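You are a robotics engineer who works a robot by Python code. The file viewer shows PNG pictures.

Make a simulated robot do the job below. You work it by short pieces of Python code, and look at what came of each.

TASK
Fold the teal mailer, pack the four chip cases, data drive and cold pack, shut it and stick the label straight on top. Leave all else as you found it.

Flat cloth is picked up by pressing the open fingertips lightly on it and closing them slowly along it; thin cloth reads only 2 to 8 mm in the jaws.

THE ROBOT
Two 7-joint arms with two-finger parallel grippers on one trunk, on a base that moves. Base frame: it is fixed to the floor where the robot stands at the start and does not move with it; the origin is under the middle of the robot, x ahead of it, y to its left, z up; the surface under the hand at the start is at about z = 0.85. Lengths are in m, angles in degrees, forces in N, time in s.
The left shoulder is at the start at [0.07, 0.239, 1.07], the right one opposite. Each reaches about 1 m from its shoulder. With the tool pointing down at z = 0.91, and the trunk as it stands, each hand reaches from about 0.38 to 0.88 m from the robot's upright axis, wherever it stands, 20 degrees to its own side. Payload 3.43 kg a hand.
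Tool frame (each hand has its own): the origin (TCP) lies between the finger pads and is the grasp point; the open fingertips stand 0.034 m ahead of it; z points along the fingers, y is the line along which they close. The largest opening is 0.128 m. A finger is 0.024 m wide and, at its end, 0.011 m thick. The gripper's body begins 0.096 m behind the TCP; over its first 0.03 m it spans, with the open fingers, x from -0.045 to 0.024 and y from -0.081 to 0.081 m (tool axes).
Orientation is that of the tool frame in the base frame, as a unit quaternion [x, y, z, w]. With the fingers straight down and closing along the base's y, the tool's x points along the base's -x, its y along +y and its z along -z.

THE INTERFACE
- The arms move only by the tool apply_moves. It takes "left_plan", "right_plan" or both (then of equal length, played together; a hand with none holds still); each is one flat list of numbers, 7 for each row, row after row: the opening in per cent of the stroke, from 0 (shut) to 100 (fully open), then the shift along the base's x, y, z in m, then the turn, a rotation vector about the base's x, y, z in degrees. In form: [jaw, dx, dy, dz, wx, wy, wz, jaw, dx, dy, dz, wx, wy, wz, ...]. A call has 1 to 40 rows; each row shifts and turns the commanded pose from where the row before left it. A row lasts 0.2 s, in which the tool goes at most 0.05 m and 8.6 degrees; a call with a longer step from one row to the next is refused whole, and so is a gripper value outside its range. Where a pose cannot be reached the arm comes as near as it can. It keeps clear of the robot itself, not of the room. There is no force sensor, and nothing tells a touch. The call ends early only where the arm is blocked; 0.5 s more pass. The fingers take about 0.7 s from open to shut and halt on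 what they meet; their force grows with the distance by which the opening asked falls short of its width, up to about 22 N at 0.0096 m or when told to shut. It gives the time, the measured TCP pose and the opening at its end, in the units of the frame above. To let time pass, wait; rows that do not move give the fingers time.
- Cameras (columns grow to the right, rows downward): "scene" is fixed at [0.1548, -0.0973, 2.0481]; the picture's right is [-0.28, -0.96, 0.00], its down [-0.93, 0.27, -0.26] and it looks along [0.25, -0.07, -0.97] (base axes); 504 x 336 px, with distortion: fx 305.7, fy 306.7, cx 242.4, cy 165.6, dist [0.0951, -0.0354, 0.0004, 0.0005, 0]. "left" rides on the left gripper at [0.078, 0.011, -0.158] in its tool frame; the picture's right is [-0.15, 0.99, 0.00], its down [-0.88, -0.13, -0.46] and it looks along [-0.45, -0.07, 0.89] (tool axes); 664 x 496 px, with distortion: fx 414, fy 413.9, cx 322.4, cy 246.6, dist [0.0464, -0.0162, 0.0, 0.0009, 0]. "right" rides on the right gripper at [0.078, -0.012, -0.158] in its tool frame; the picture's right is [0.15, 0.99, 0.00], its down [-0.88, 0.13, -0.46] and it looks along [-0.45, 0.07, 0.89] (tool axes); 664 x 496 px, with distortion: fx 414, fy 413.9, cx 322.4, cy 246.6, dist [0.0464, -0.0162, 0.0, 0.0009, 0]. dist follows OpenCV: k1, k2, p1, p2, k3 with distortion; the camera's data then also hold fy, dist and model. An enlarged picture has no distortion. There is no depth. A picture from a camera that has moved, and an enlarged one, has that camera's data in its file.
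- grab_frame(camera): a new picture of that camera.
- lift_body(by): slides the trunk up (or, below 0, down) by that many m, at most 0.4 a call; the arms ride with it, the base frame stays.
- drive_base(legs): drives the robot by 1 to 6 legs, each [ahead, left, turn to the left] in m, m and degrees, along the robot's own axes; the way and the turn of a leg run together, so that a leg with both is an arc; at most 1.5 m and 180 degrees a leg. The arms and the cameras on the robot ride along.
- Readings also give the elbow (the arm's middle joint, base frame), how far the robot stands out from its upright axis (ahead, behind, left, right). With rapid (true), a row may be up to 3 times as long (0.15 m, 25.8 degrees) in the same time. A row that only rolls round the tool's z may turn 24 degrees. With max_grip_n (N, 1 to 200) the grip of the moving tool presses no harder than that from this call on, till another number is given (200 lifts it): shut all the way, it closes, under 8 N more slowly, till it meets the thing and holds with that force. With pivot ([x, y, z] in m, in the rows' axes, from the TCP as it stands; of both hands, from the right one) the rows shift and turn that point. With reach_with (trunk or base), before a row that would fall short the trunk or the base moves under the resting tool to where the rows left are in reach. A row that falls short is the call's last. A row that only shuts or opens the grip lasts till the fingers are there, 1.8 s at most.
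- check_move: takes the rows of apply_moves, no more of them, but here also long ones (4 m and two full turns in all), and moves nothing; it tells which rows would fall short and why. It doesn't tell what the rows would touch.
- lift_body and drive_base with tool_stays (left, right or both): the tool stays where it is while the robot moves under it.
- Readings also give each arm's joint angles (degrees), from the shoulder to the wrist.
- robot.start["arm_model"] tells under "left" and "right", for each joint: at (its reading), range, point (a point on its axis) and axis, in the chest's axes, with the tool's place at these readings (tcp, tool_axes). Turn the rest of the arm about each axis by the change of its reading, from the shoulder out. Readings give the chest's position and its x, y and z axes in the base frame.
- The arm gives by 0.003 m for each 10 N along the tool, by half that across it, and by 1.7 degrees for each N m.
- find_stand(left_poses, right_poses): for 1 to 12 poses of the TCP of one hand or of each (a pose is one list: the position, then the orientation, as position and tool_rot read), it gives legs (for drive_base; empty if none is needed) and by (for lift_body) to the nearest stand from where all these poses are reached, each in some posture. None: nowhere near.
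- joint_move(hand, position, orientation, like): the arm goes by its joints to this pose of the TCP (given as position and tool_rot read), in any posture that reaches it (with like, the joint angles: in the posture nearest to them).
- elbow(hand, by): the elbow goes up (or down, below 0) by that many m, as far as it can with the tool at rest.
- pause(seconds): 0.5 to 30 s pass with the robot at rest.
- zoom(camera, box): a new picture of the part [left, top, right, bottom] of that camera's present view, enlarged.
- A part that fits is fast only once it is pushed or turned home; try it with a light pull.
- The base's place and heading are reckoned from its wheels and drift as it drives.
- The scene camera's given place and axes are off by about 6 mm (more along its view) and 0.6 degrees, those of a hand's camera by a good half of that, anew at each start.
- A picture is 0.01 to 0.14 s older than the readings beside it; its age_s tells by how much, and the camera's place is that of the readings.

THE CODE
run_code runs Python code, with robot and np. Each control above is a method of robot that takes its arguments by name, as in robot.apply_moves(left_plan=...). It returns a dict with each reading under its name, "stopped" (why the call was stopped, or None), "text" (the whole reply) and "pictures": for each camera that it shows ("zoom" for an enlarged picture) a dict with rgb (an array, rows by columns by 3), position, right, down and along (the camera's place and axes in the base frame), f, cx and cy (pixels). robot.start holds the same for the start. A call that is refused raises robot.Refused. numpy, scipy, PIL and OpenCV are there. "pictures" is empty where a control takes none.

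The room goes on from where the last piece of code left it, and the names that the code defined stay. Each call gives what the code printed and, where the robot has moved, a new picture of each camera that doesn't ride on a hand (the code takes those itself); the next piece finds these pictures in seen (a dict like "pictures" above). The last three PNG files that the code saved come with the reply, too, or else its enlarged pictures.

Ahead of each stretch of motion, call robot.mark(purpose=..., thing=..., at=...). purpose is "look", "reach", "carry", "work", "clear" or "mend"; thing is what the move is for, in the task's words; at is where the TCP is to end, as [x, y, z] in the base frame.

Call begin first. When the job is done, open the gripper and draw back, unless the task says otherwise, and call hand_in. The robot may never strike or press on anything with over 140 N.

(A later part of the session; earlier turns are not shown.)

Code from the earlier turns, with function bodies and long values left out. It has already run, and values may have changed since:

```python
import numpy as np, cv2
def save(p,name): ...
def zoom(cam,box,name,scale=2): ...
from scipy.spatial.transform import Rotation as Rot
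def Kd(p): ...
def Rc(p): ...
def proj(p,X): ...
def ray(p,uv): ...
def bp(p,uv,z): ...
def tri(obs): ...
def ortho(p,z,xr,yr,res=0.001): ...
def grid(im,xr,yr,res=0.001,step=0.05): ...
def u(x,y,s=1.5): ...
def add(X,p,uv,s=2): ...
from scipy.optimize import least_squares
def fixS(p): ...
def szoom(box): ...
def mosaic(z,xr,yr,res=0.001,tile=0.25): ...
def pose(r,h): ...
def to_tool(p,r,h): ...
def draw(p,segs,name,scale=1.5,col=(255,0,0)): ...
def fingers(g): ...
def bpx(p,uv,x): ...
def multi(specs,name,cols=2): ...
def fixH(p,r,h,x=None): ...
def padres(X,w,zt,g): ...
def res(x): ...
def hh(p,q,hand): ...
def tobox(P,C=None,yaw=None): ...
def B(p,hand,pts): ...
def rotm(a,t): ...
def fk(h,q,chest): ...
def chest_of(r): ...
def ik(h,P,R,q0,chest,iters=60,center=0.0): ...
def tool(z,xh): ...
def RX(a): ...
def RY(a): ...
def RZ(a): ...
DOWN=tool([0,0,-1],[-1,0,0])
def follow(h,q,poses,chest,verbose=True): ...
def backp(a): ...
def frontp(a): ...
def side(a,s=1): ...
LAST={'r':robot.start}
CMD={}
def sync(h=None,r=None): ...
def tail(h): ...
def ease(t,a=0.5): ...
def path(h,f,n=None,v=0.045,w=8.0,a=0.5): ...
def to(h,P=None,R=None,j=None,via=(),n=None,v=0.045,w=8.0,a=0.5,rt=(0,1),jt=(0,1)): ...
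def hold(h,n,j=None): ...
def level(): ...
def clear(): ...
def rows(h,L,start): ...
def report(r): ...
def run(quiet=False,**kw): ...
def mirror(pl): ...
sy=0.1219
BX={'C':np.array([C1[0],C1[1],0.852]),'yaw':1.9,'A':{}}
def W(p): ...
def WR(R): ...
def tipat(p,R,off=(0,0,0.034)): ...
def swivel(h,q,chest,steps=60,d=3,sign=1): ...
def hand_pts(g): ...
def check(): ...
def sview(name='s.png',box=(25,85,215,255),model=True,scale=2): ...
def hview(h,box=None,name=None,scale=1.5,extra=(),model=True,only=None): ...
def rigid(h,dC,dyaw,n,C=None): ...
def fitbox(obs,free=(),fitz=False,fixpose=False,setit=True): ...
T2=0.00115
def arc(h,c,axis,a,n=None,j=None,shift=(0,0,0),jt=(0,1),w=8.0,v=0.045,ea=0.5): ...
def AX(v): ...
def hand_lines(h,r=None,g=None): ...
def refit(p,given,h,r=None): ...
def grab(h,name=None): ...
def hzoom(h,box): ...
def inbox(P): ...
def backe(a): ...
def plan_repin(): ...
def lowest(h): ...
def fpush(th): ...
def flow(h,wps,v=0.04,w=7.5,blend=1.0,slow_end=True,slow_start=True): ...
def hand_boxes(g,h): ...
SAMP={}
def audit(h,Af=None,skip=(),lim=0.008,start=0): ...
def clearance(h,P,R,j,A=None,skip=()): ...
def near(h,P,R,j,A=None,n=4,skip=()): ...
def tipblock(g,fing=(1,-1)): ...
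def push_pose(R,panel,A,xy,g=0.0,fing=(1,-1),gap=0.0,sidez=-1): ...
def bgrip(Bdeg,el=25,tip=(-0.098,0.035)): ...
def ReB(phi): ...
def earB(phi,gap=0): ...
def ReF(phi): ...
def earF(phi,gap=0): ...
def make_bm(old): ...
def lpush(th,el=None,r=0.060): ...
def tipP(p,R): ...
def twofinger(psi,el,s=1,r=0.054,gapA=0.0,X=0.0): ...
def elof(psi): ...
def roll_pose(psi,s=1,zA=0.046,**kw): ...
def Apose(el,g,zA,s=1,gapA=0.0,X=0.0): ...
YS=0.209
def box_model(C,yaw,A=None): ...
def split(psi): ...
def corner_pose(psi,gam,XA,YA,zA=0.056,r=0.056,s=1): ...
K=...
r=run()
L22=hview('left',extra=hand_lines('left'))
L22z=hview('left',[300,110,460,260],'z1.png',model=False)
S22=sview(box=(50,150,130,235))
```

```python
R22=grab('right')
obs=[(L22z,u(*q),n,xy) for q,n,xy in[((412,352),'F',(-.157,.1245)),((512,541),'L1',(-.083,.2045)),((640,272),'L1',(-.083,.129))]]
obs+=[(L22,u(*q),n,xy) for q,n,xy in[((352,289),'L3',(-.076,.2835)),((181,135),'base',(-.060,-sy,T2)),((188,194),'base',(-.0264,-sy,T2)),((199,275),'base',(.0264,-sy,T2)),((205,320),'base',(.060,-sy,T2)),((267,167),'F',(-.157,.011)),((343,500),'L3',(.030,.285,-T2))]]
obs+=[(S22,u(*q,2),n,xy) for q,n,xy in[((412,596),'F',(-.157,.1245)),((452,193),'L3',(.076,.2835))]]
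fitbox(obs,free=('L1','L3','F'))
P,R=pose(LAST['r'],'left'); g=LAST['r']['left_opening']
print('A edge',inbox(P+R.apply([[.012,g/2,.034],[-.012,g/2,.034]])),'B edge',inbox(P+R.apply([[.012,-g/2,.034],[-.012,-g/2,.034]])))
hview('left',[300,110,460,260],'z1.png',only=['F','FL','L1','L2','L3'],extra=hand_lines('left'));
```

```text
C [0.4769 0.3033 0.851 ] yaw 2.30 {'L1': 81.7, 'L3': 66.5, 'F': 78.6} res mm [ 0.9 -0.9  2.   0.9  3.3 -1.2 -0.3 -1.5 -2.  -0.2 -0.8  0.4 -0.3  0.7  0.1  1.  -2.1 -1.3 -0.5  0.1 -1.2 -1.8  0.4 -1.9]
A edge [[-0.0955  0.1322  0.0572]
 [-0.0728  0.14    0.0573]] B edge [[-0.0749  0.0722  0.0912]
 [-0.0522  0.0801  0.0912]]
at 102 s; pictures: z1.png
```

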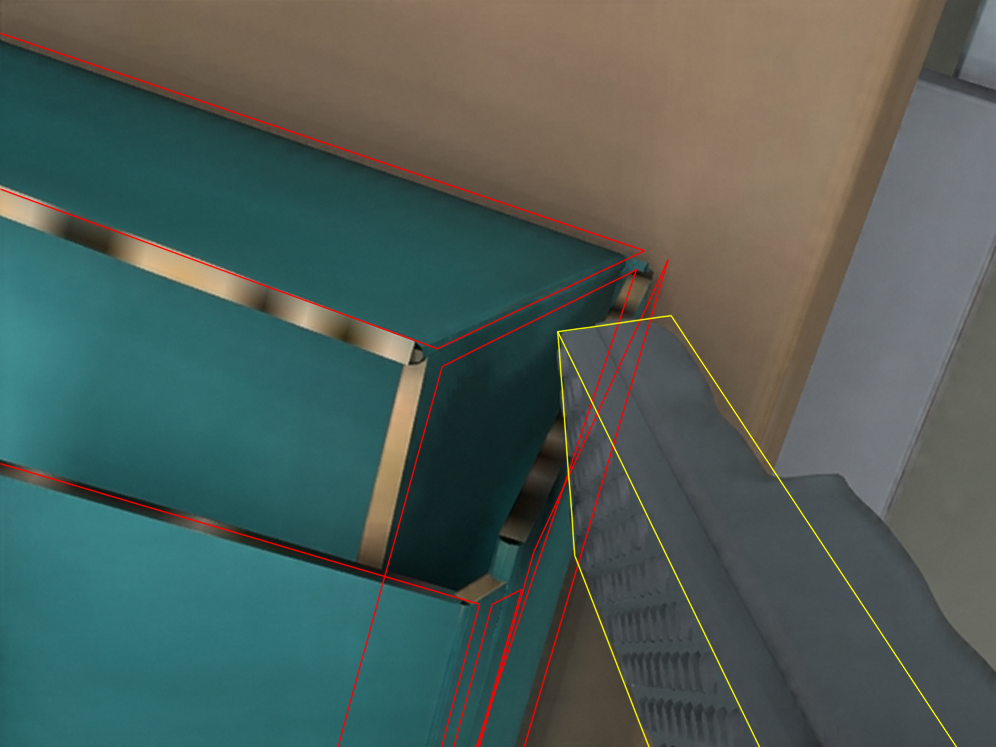

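```python
clear(); BX['A'].update(L1=90)
flow('left',[corner_pose(84,42,-0.0905,0.1345)+(4,),corner_pose(86,50,-0.0825,0.1265)+(4,)],v=0.02)
assert check()
robot.mark(purpose='mend',thing='teal mailer: front left corner',at=tail('left')[0].tolist())
r=run(); BX['A'].update(L2=25,L3=61,F=87)
L23=hview('left',extra=hand_lines('left')); L23z=hview('left',[320,110,480,260],'z1.png',model=False); S23=sview(box=(50,150,130,235))
```

```text
9 rows; every row is in reach
left pos [0.4123 0.4101 0.9551] err mm [-0.   1.4  0.3] rot err [ 0.2 -0.2 -0.2] open 0.0887 q [62.0, 36.8, -62.7, 134.5, 62.7, -98.3, 137.8] elb [0.3101, 0.7782, 1.0581]
right pos [0.5659 0.1726 0.8981] err mm [ 0.2 -0.8  1.1] rot err [-0.4  0.1  0.1] open 0.0026 q [60.2, 43.1, -72.3, 80.1, -46.6, 57.6, -79.1] elb [0.2815, -0.2045, 1.0524]
t 104.4 stopped None
at 105 s; pictures: scene, l.png, z1.png, s.png
```

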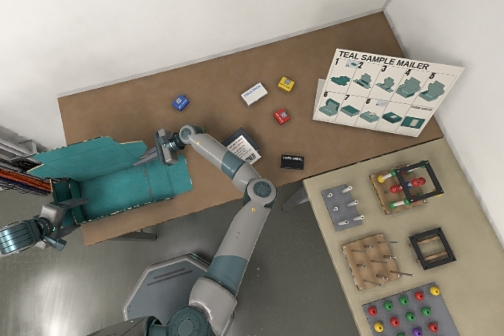

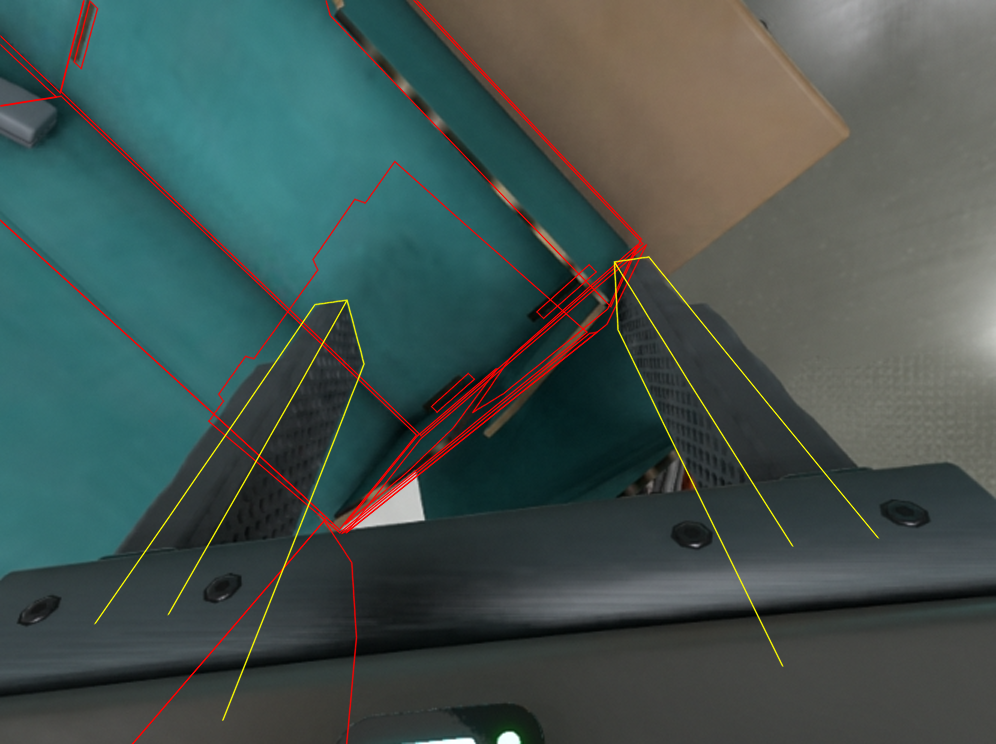

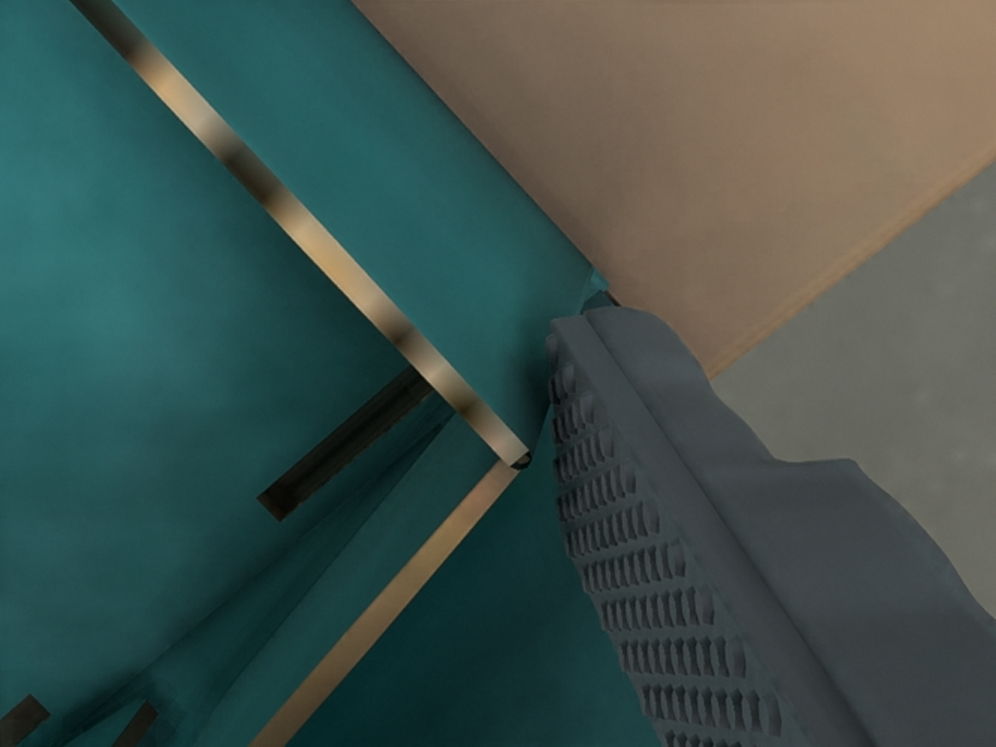

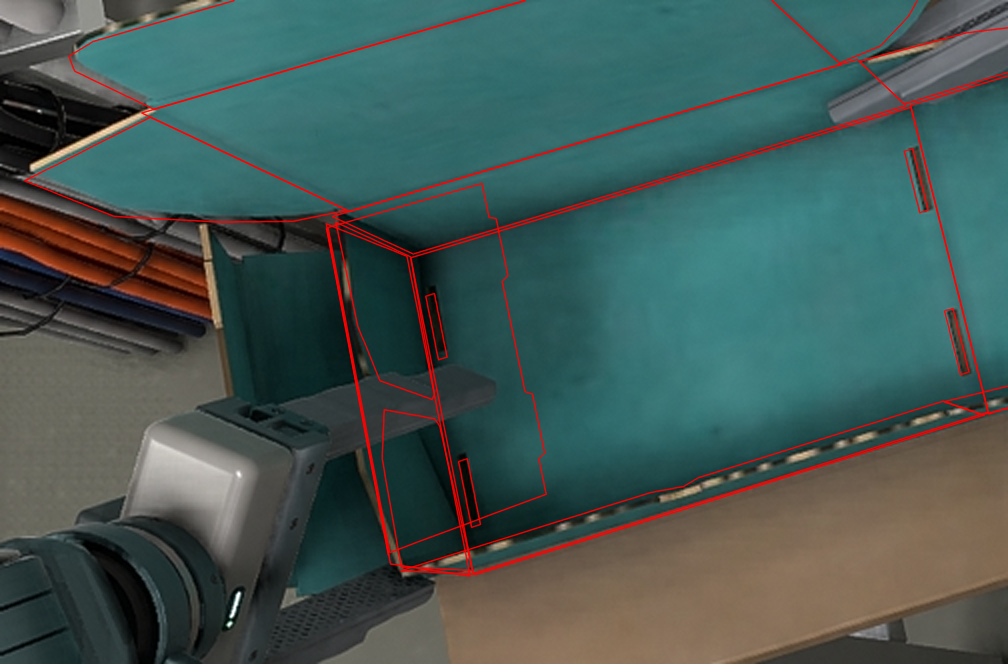

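```python
R23=grab('right','r.png')
obs=[(L23z,u(*q),n,xy) for q,n,xy in[((520,459),'F',(-.157,.1245)),((269,509),'base',(-.0264,sy,T2))]]
obs+=[(L23,u(*q),n,xy) for q,n,xy in[((487,435),'FL',(-.151,.1777)),((335,5),'F',(-.157,.011)),((76,64),'base',(.060,-sy,T2)),((425,523),'L1',(.083,.2045)),((415,472),'L1',(.083,.16))][:3]]
obs+=[(S23,u(*q,2),n,xy) for q,n,xy in[((404,573),'F',(-.157,.1245)),((205,225),'L3',(.076,.2835)),((243,258),'L1',(.083,.2045)),((298,591),'L1',(-.083,.2045)),((912,149),'base',(.060,-sy,T2)),((966,376),'base',(-.060,-sy,T2)),((433,287),'base',(.060,sy,T2))]]
BX['A'].update(L1=52,L2=15,L3=35)
fitbox(obs,free=('L1','L3','F','FL'))
print(near('left',*pose(LAST['r'],'left'),69.3,n=6))
S23=sview(box=(40,145,130,235)); hview('left');
```

```text
C [0.4793 0.3022 0.851 ] yaw 1.25 {'L1': 43.6, 'L3': 52.5, 'F': 83.7, 'FL': 84.1} res mm [  0.3   0.1   0.6   0.3   8.1 -10.1  -0.2   1.9  -1.7  -1.7  -0.5  -2.2  -0.3  -1.6  -0.9  -1.3  -1.6   1.    0.2  -0.6  -0.8  -1.8  -0.3  -1.5]
[(-1.2, ('F', 'finger+1')), (-0.7, ('FL', 'finger+1')), (23.3, ('L3', 'finger+1')), (26.9, ('L1', 'finger+1')), (40.0, ('L2', 'finger+1')), (51.2, ('FL', 'finger-1'))]
at 105 s; pictures: r.png, s.png, l.png
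```

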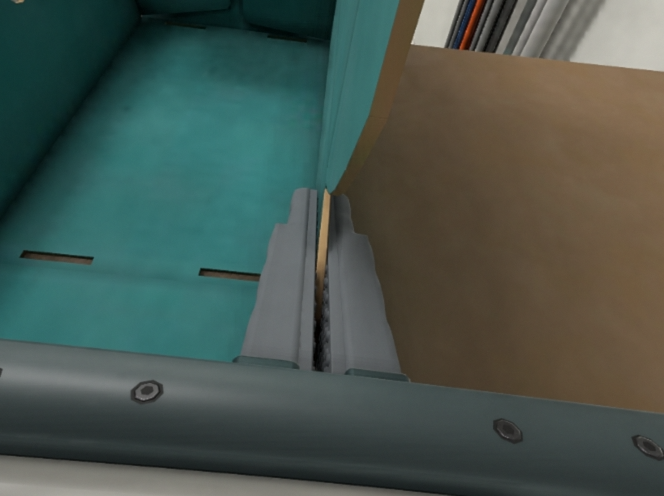

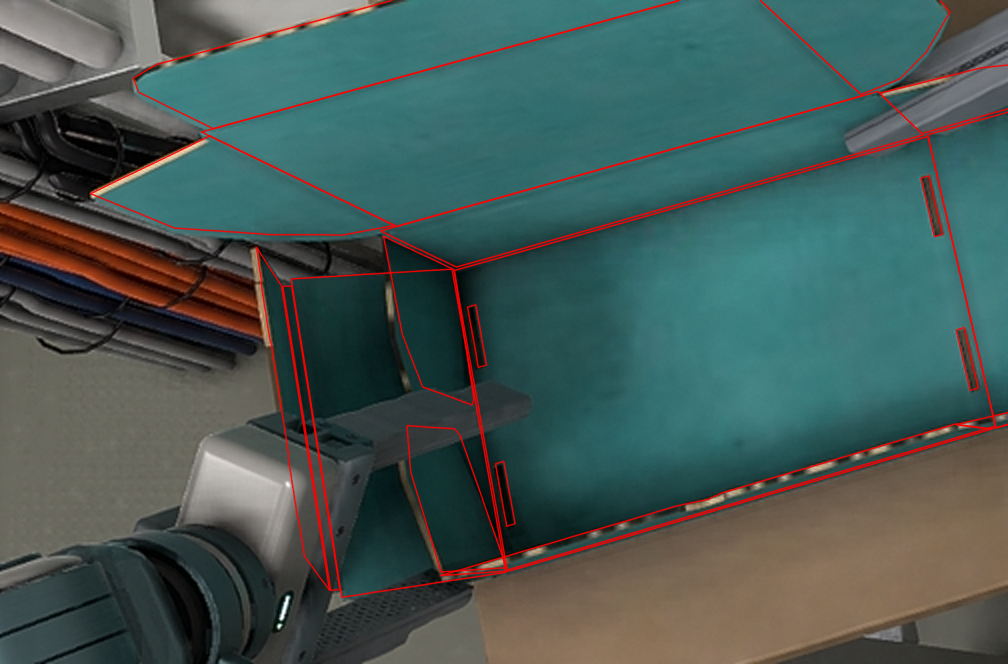

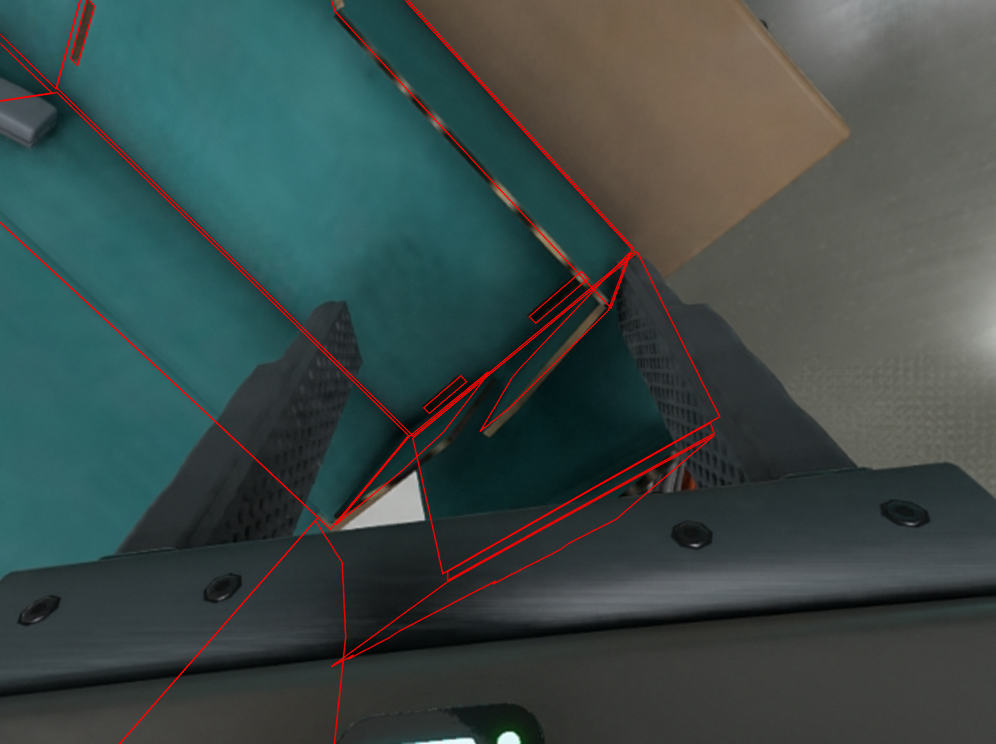

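```python
BX['A'].update(F=79,FL=77,BL=84)
Rq=WR(RY(-28)*DOWN)
def earpinch(dz=0,Y=0.125): return tipat(W([0.003-dz*np.tan(np.radians(28)),Y,0.028+dz]),Rq)
clear()
P0,R0_,j0=tail('left')
flow('left',[(P0+AX([-0.008,0.002,0.04]),R0_,None),(earpinch(0.068,0.122)+AX([-0.035,0,0.0]),Rq,12),(earpinch(0.066,0.124),Rq,14,1.5),(earpinch(0.062,0.126),Rq,40,2),(earpinch(0.0),Rq,28,3)],blend=0.8)
audit('left',lim=0.006); print(check())
```

```text
0 [-0.069  0.109  0.127] [(2.0, ('F', 'finger+1')), (4.0, ('FL', 'finger+1'))]
10 [-0.048  0.124  0.123] [(2.8, ('L3', 'finger+1'))]
11 [-0.047  0.125  0.121] [(-2.6, ('L3', 'finger+1'))]
12 [-0.041  0.126  0.111] [(-9.8, ('L3', 'finger+1'))]
13 [-0.03   0.126  0.091] [(-7.8, ('L3', 'finger+1')), (2.7, ('FL', 'finger+1'))]
14 [-0.02   0.125  0.07 ] [(-5.0, ('L3', 'finger+1')), (-0.2, ('FL', 'finger+1')), (6.0, ('L1', 'finger+1'))]
15 [-0.013  0.125  0.058] [(-6.1, ('L3', 'finger+1')), (-1.9, ('FL', 'finger+1')), (-0.4, ('L1', 'finger+1')), (3.7, ('L3', 'body'))]
16 rows; every row is in reach
True
at 105 s; pictures: scene
```

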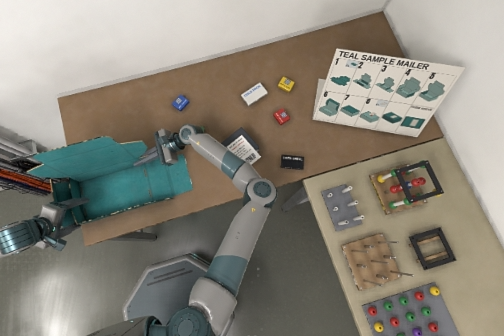

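```python
clear()
flow('left',[(P0+AX([-0.008,0.002,0.04]),R0_,None),(earpinch(0.068,0.122)+AX([-0.035,0,0.0]),Rq,12),(earpinch(0.066,0.124),Rq,14,1.5),(earpinch(0.060,0.128),Rq,42,2)],blend=0.8)
robot.mark(purpose='mend',thing='teal mailer: left ears',at=earpinch().tolist())
r=run()
L24=hview('left',extra=hand_lines('left')); L24z=hview('left',[220,60,460,340],'z1.png',model=False); S24=sview(box=(40,145,130,235))
```

```text
left pos [0.4316 0.4285 0.9685] err mm [-0.1 -0.7 -0.5] rot err [-0.2  0.1 -0.1] open 0.0538 q [84.4, 35.2, -90.2, 136.7, 56.8, -96.6, 100.8] elb [0.3482, 0.7659, 1.1785]
right pos [0.5647 0.1728 0.8966] err mm [-1.  -0.6 -0.4] rot err [-0.3  0.1 -0.2] open 0.0026 q [60.2, 43.1, -72.4, 80.2, -46.6, 57.4, -78.9] elb [0.2815, -0.2045, 1.0524]
t 107.6 stopped None
at 108 s; pictures: scene, l.png, z1.png, s.png
```

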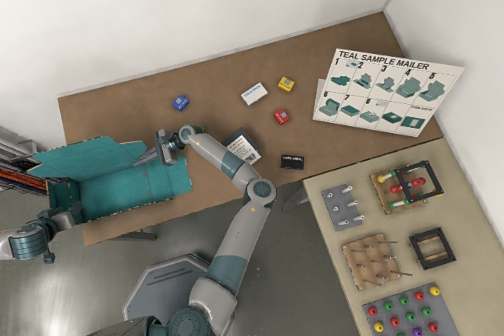

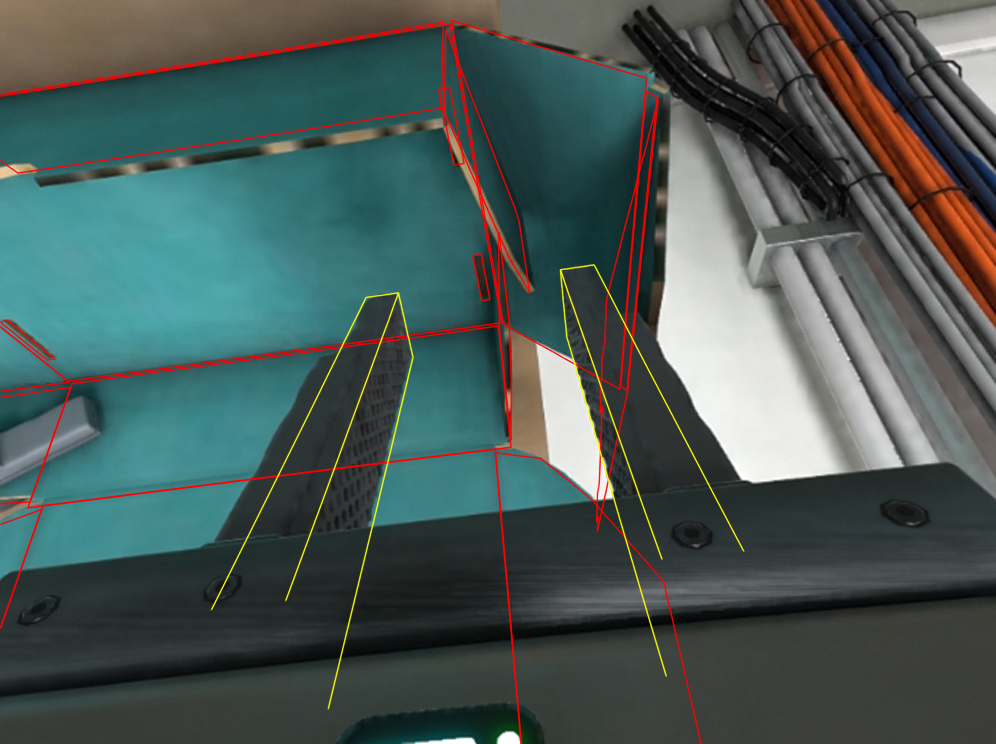

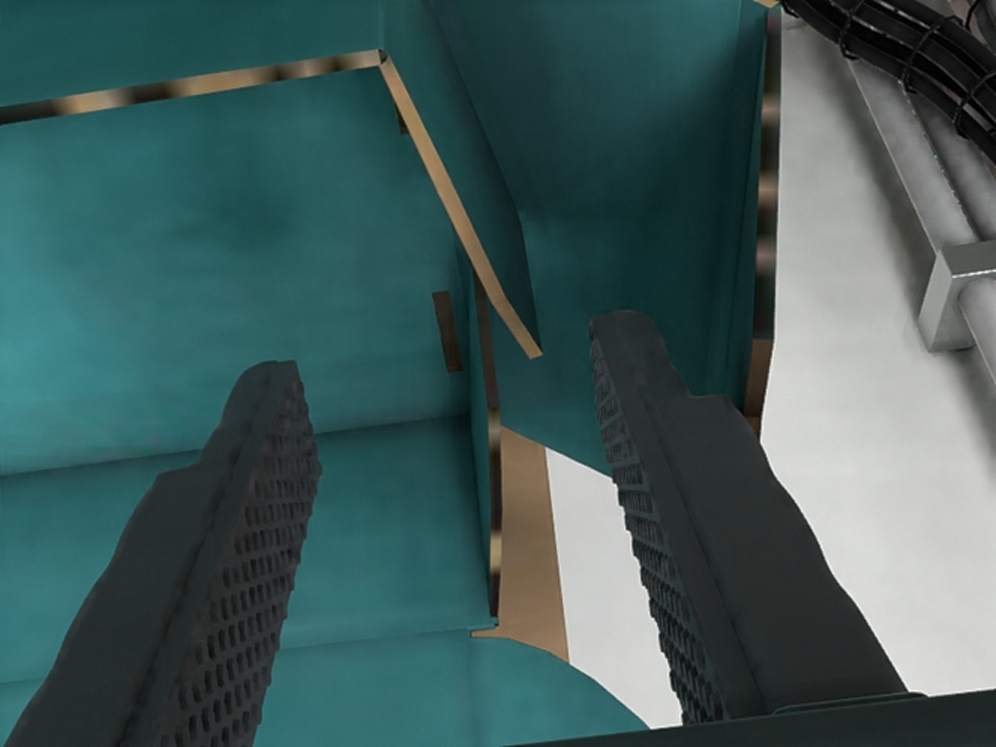

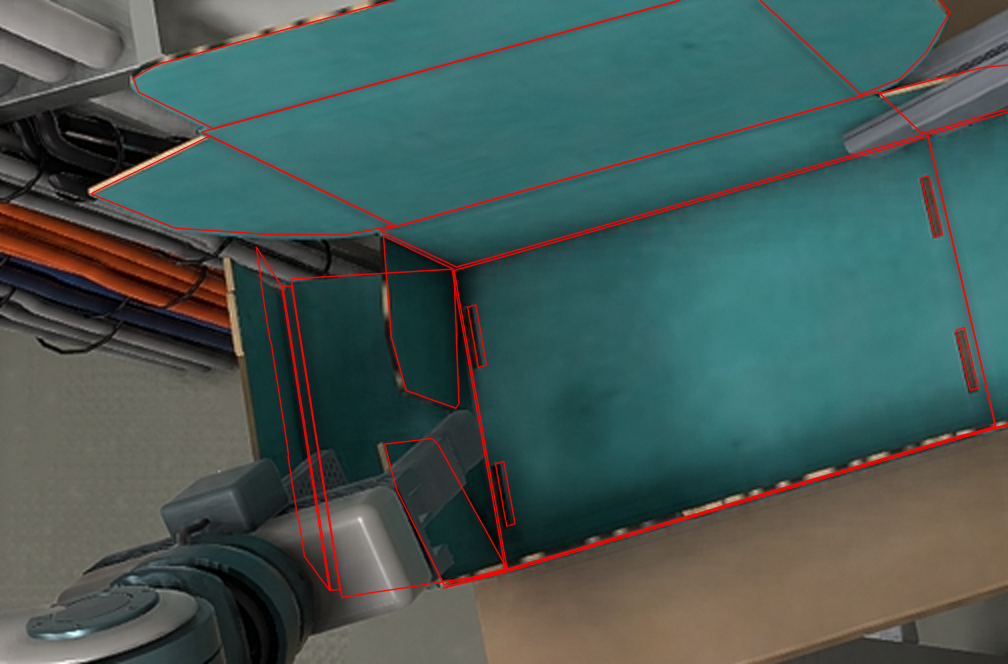

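```python
obs=[(L24z,u(*q),n,xy) for q,n,xy in[((380,57),'F',(-.157,.1245)),((534,354),'FL',(-.1387,.2025)),((440,293),'base',(.0264,sy,T2)),((454,371),'base',(.060,sy,T2)),((494,620),'B',(.158,.1245))]]
obs+=[(L24,u(*q),n,xy) for q,n,xy in[((38,180),'F',(-.157,.011)),((50,359),'base',(.060,-sy,T2)),((651,74),'L1',(-.083,.2045)),((448,24),'base',(-.083,.127))]]
fitbox(obs,free=('F','FL','L1'))
clear()
to('left',earpinch(0.03,0.127),j=38,n=2,a=0.2); to('left',earpinch(0.0,0.1252),j=24,n=3)
assert check()
r=run(quiet=True)
hold('left',5,0); r=run(max_grip_n=5)
BX['A'].update(FL=90,BL=90)
L25=hview('left',extra=hand_lines('left')); L25z=hview('left',[240,100,420,340],'z1.png',model=False); R25=hview('right',[120,0,360,120])
```

```text
C [0.4788 0.3031 0.851 ] yaw 0.96 {'F': 82.1, 'FL': 77.3, 'L1': 42.7} res mm [-0.1  0.3  0.2  0.6  0.4 -0.8  0.8 -0.1  0.5  4.1 -2.3  1.5  0.  -0.8  0.6  0.6  0.7 -1.5]
5 rows; every row is in reach
left pos [0.4628 0.4285 0.9086] err mm [-1.   0.5 -0.4] rot err [ 0.1 -0.   0.3] open 0.0031 q [79.2, 35.3, -94.3, 129.8, 48.4, -91.0, 96.8] elb [0.3462, 0.7618, 1.1417]
right pos [0.5646 0.1731 0.8965] err mm [-1.1 -0.3 -0.5] rot err [-0.4  0.1 -0.1] open 0.0026 q [60.2, 43.0, -72.4, 80.1, -46.6, 57.5, -79.0] elb [0.2815, -0.2045, 1.0524]
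t 111.7 stopped None
at 112 s; pictures: scene, l.png, z1.png, r.png
```

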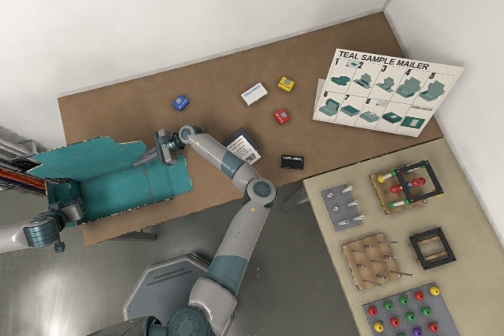

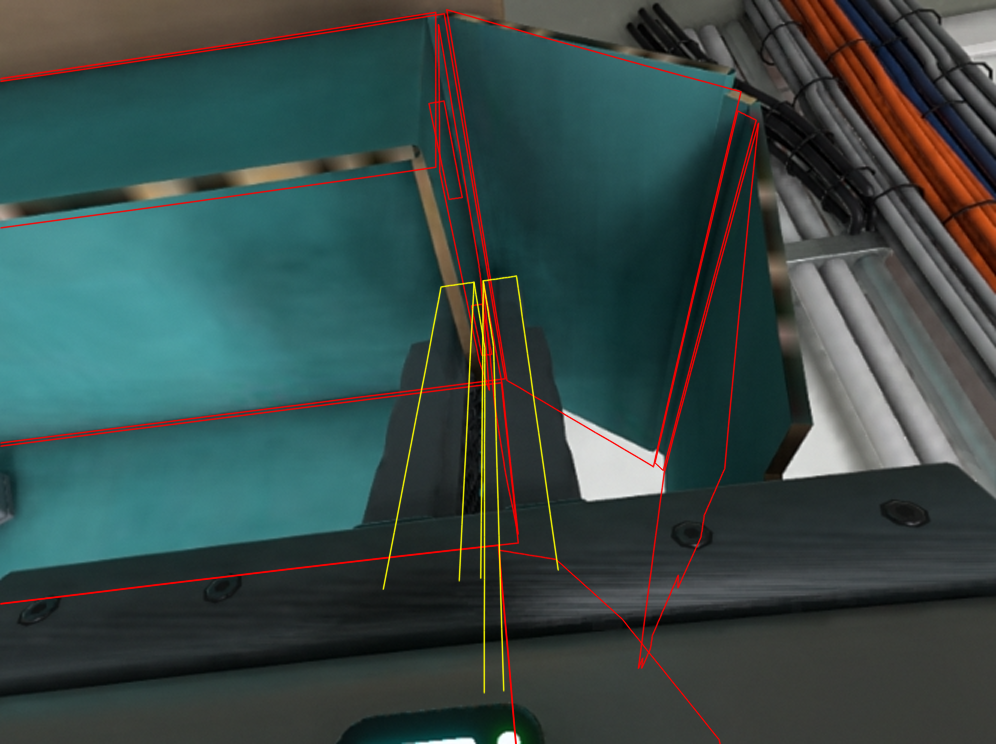

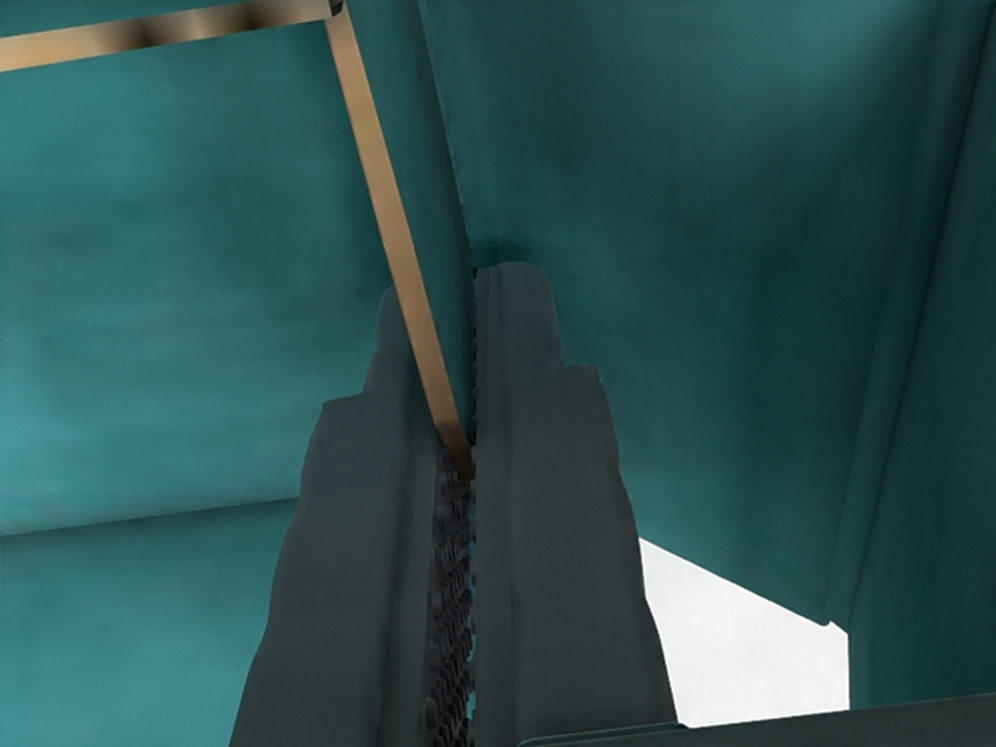

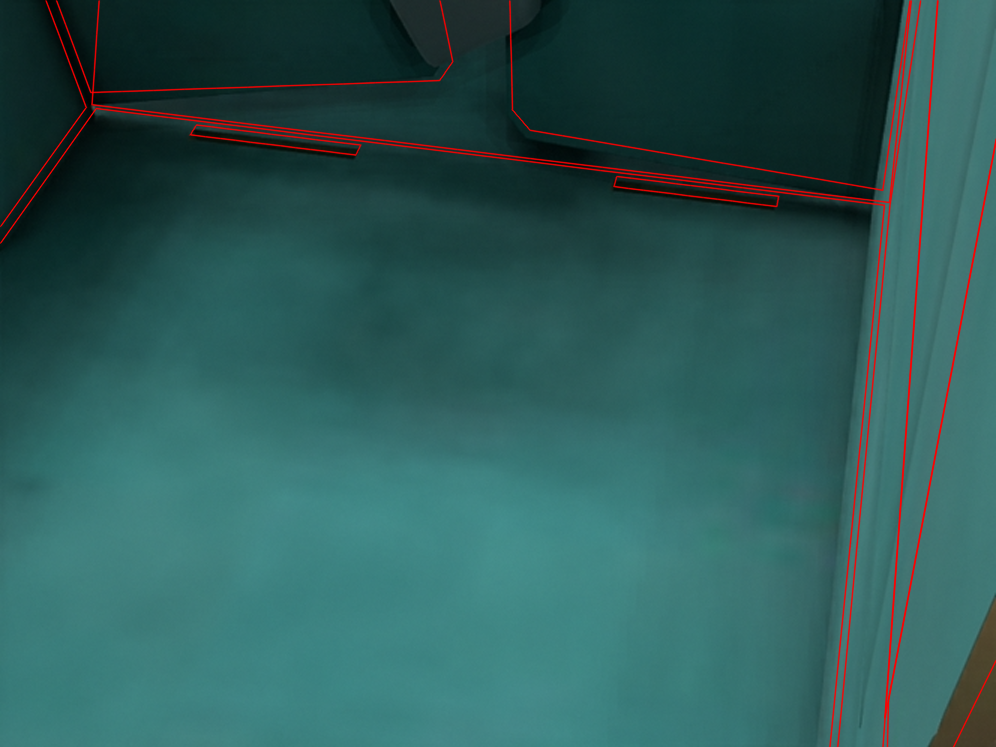

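```python
obs=[(L25,u(*q),n,xy) for q,n,xy in[((416,152),'F',(-.157,.1245)),((450,14),'base',(-.083,.128)),((737,76),'L1',(-.083,.2045)),((655,452),'L1',(.083,.2045))]]
obs+=[(R25,u(*q),n,xy) for q,n,xy in[((193,131),'base',(-.060,sy,T2)),((358,150),'base',(-.0264,sy,T2)),((616,182),'base',(.0264,sy,T2)),((777,202),'base',(.060,sy,T2)),((527,138),'BL',(.0855,.199,T2))]]
R25f=grab('right')
obs+=[(R25f,np.array(q,float),n,xy) for q,n,xy in[((20,255),'base',(-.060,-sy,T2)),((92,261),'base',(-.0264,-sy,T2)),((198,272),'base',(.0264,-sy,T2))]]
fitbox(obs,free=('F','L1','rx','B'),setit=False)
hview('right',None,'r.png'); S25=sview(box=(40,145,130,235))
```

```text
C [0.4791 0.3023 0.851 ] yaw 0.95 {'F': 79.7, 'L1': 38.6, 'rx': -0.1, 'B': 88.4} res mm [ 0.5 -0.1 -2.9 -1.1  2.6  0.4  0.9  1.7  0.1  0.3  0.1  0.6 -0.1  0.4  0.3  0.4  0.5  0.   0.  -0.3 -0.6  0.4  0.6  0.4]
at 112 s; pictures: r.png, s.png
```

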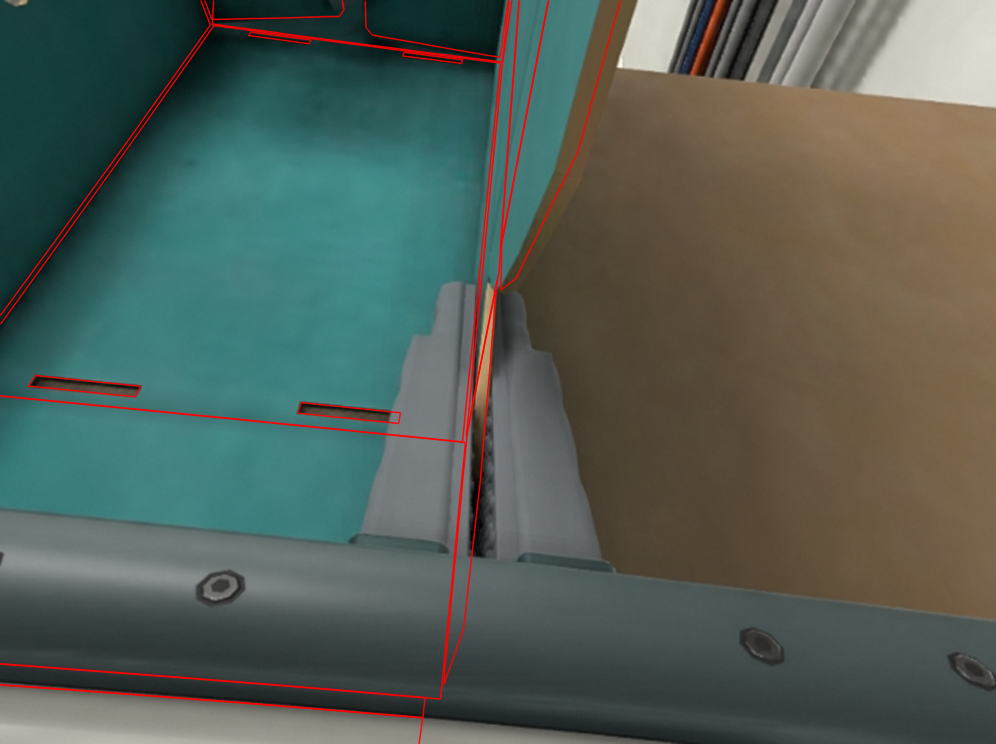

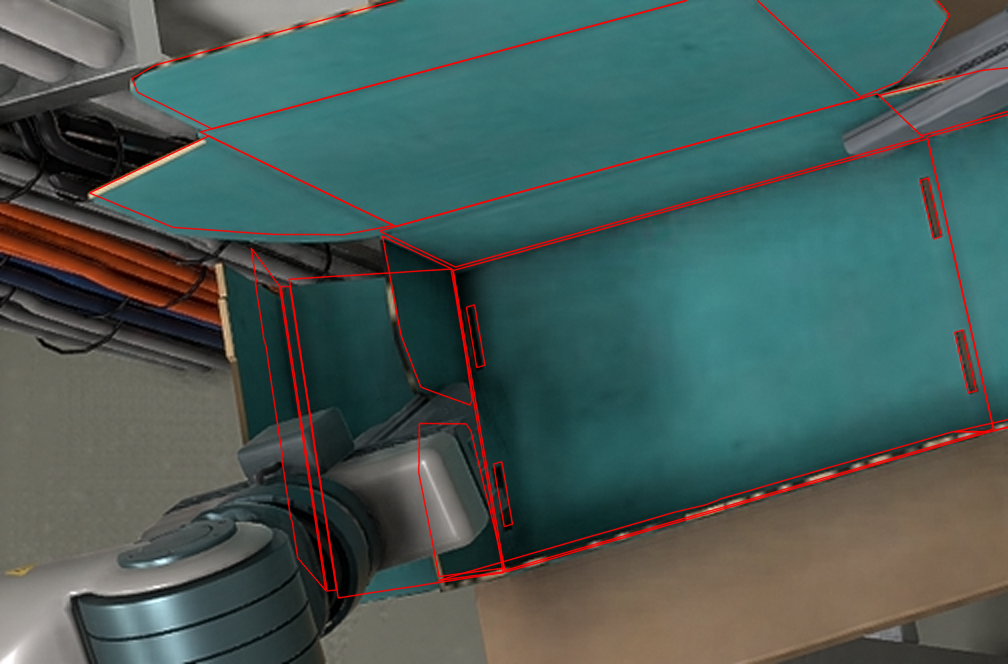

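```python
BX['A'].update(F=80,B=88.4,L1=39)
clear()
pc=W([-0.022,0.125,0.058]); cF=W([-0.082,0.125,T2]); P0,R0_,j=tail('left')
def f(t):
    D=Rot.from_rotvec(AX([0,1,0])*np.radians(9.5*t)); D2=Rot.from_rotvec(AX([0,1,0])*np.radians(4*t))
    return cF+D.apply(pc-cF)+D2.apply(P0-pc),D2*R0_,0
path('left',f,n=5)
robot.mark(purpose='work',thing='teal mailer: front wall',at=tail('left')[0].tolist())
r=run(); BX['A'].update(F=89)
L26=hview('left'); R26=hview('right',[120,0,360,120]); S26=sview(box=(40,145,130,235))
```

```text
left pos [0.4711 0.4275 0.899 ] err mm [-1.2 -0.6  1.3] rot err [-0.1 -0.  -0.2] open 0.0032 q [80.1, 35.2, -94.4, 126.0, 53.1, -87.7, 93.6] elb [0.3493, 0.7615, 1.1436]
right pos [0.5646 0.1724 0.8967] err mm [-1.1 -1.  -0.3] rot err [-0.4 -0.2 -0.3] open 0.0026 q [60.3, 43.3, -72.3, 80.6, -46.7, 57.1, -78.7] elb [0.2769, -0.2055, 1.0536]
t 113.1 stopped None
at 113 s; pictures: scene, l.png, r.png, s.png
```

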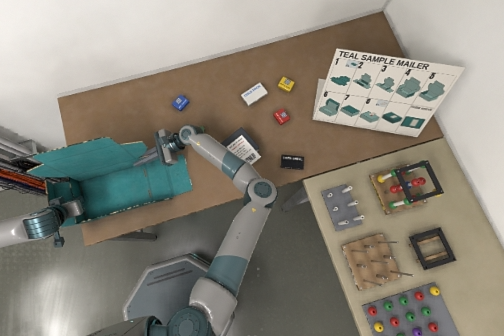

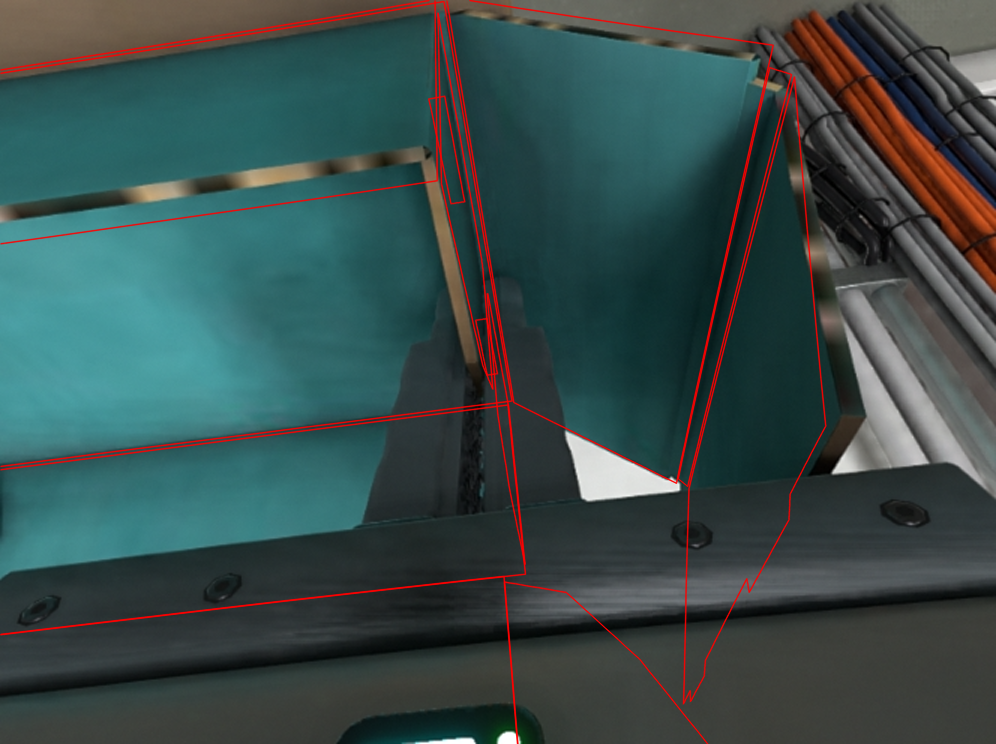

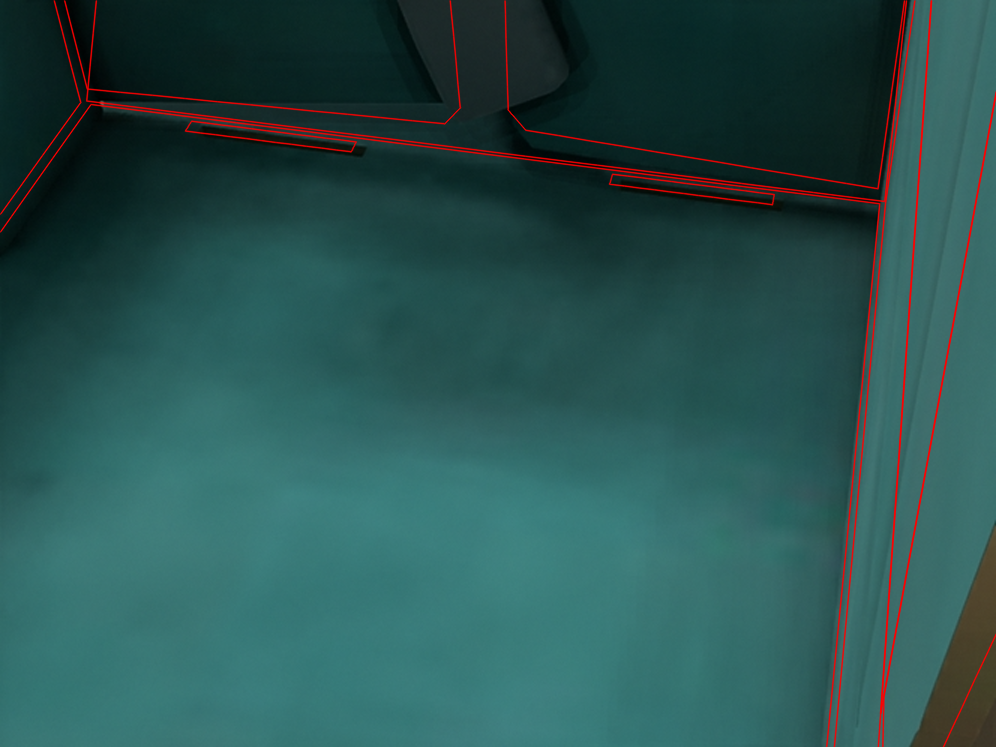

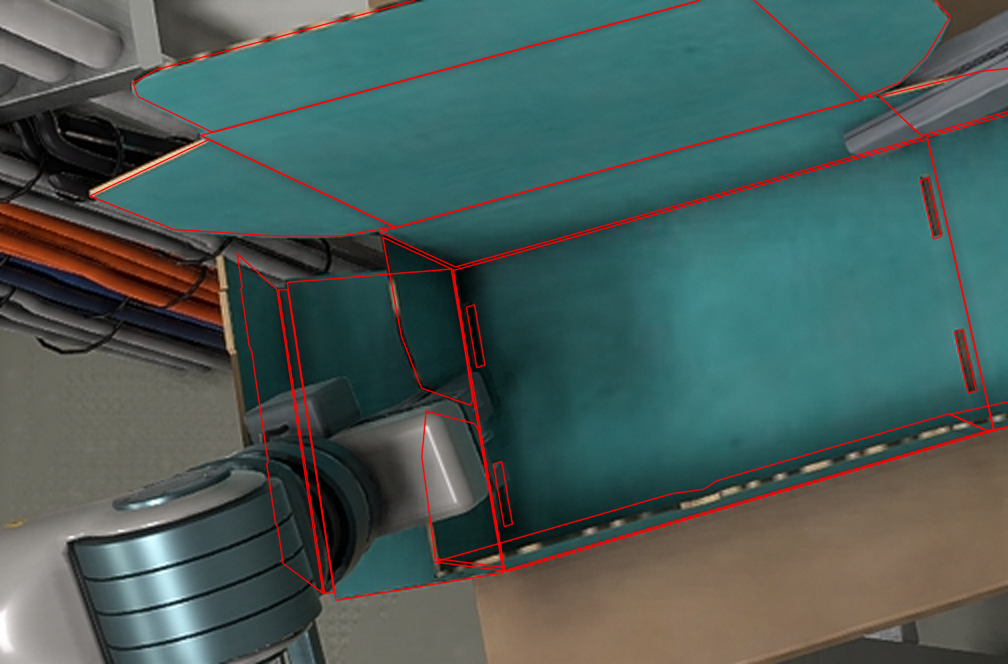

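```python
R26f=grab('right','r.png')
obs=[(L26,u(*q),n,xy) for q,n,xy in[((427,154),'F',(-.157,.1245)),((451,13),'base',(-.083,.128)),((756,62),'L1',(-.083,.2045)),((672,478),'L1',(.083,.2045))]]
obs+=[(R26,u(*q),n,xy) for q,n,xy in[((203,130),'base',(-.060,sy,T2)),((365,152),'base',(-.0264,sy,T2)),((622,184),'base',(.0264,sy,T2)),((780,205),'base',(.060,sy,T2)),((531,148),'BL',(.0855,.199,T2))]]
obs+=[(R26f,np.array(q,float),n,xy) for q,n,xy in[((20,255),'base',(-.060,-sy,T2)),((92,261),'base',(-.0264,-sy,T2)),((198,272),'base',(.0264,-sy,T2))]]
fitbox(obs,free=('F','L1','B'))
P,R=pose(LAST['r'],'left'); print(inbox(P),inbox(P+R.apply([[.012,0,.034],[-.012,0,.034]])))
hview('left',[270,60,370,270],'z1.png',model=False); hview('right',[180,0,300,50],'z2.png',model=False)
```

```text
C [0.4805 0.3018 0.851 ] yaw 0.42 {'F': 83.5, 'L1': 37.3, 'B': 90.1} res mm [-1.4  0.3 -2.4 -0.9  3.1 -0.8 -0.1  2.2 -0.6 -0.2  0.1 -0.3  0.2  0.   1.2  0.1  1.3  0.   0.  -0.7 -0.6  0.3  0.6  0.7]
[-0.0085  0.1258  0.048 ] [[-0.0056  0.1258  0.0121]
 [ 0.0163  0.126   0.0218]]
at 113 s; pictures: r.png, z1.png, z2.png
```

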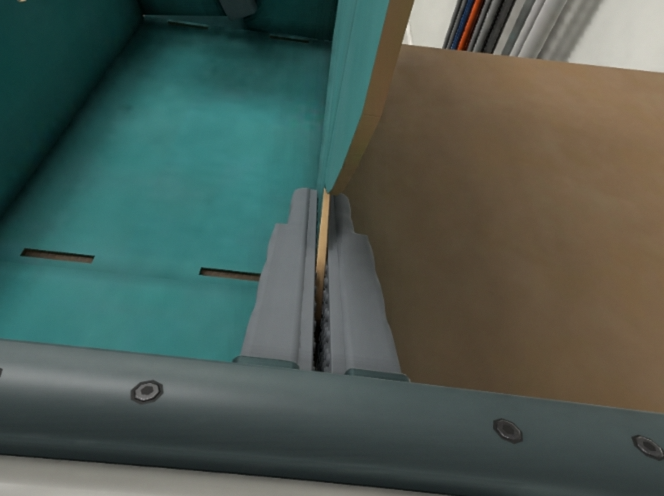

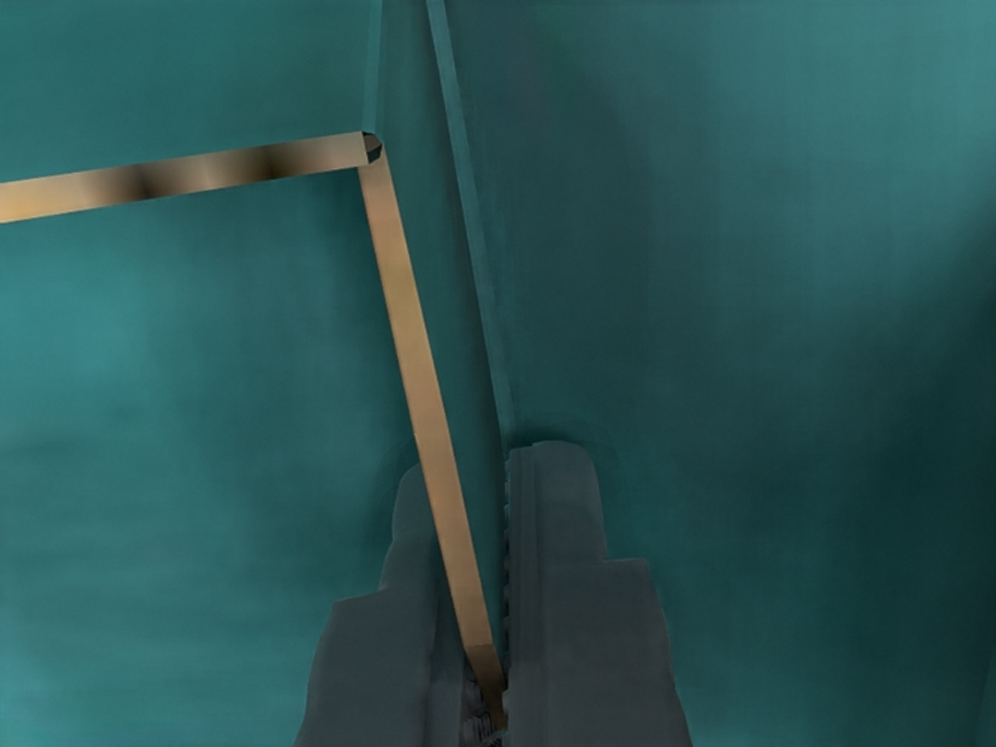

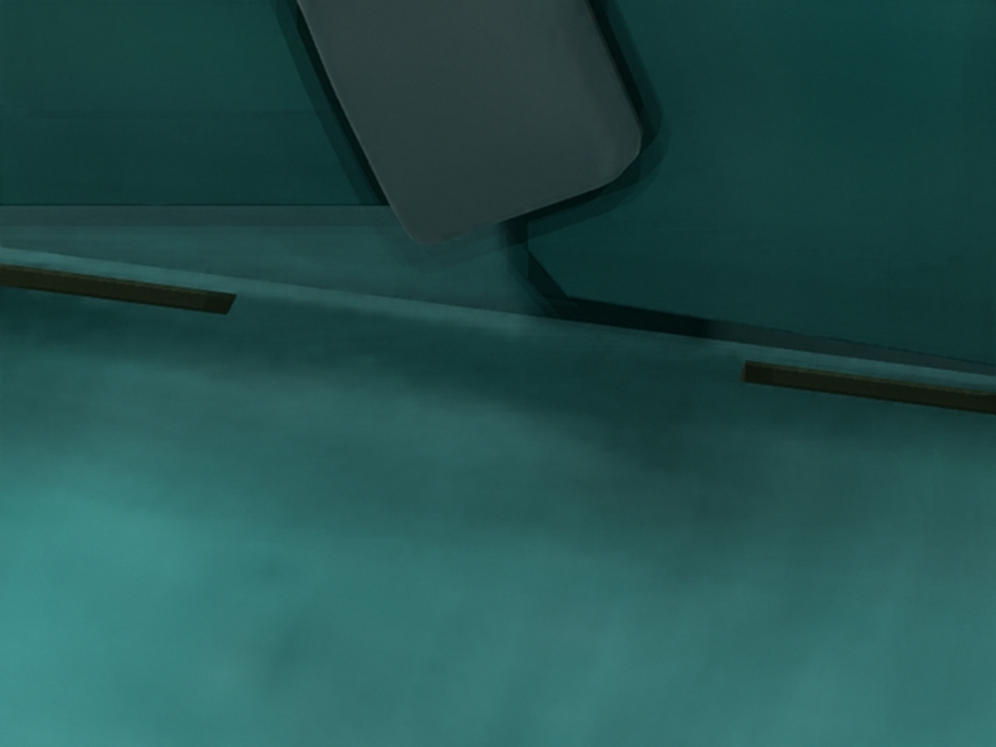

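```python
clear()
to('left',tail('left')[0]+AX([0,-0.001,0]),n=1); run(quiet=True,max_grip_n=8)
sync('right'); CMD['right']=(CMD['right'][0],CMD['right'][1],0.)
P0,R0_,_=tail('right'); BX['A'].update(FR=-3,BR=0)
Rf=WR(RZ(-22)*side(38,-1)); print(Rf.as_matrix()[:,2])
def fwall(F,gap=0): return push_pose(Rf,'F',{'F':F},(-0.082-0.055,-0.05),gap=gap)
to('right',j=22,n=1)
flow('right',[(P0-R0_.apply([0,0,0.125]),R0_,22),(W([-0.02,-0.25,0.14]),WR(RZ(-10)*side(38,-1)),0),(fwall(83.5,0.03)+AX([0,-0.05,0.06]),Rf,0),(fwall(83.5,0.006),Rf,0)],blend=1.5,w=8.0)
audit('right'); print(near('right',fwall(90),Rf,0,{'F':90})); print(check())
```

```text
[ 0.2898  0.7328 -0.6157]
22 [-0.12  -0.074  0.074] [(5.2, ('F', 'finger+1'))]
[(0.2, ('F', 'finger+1')), (2.0, ('F', 'finger-1')), (27.8, ('FR', 'body')), (29.3, ('FR', 'finger-1'))]
23 rows; every row is in reach
True
at 114 s; pictures: scene
```

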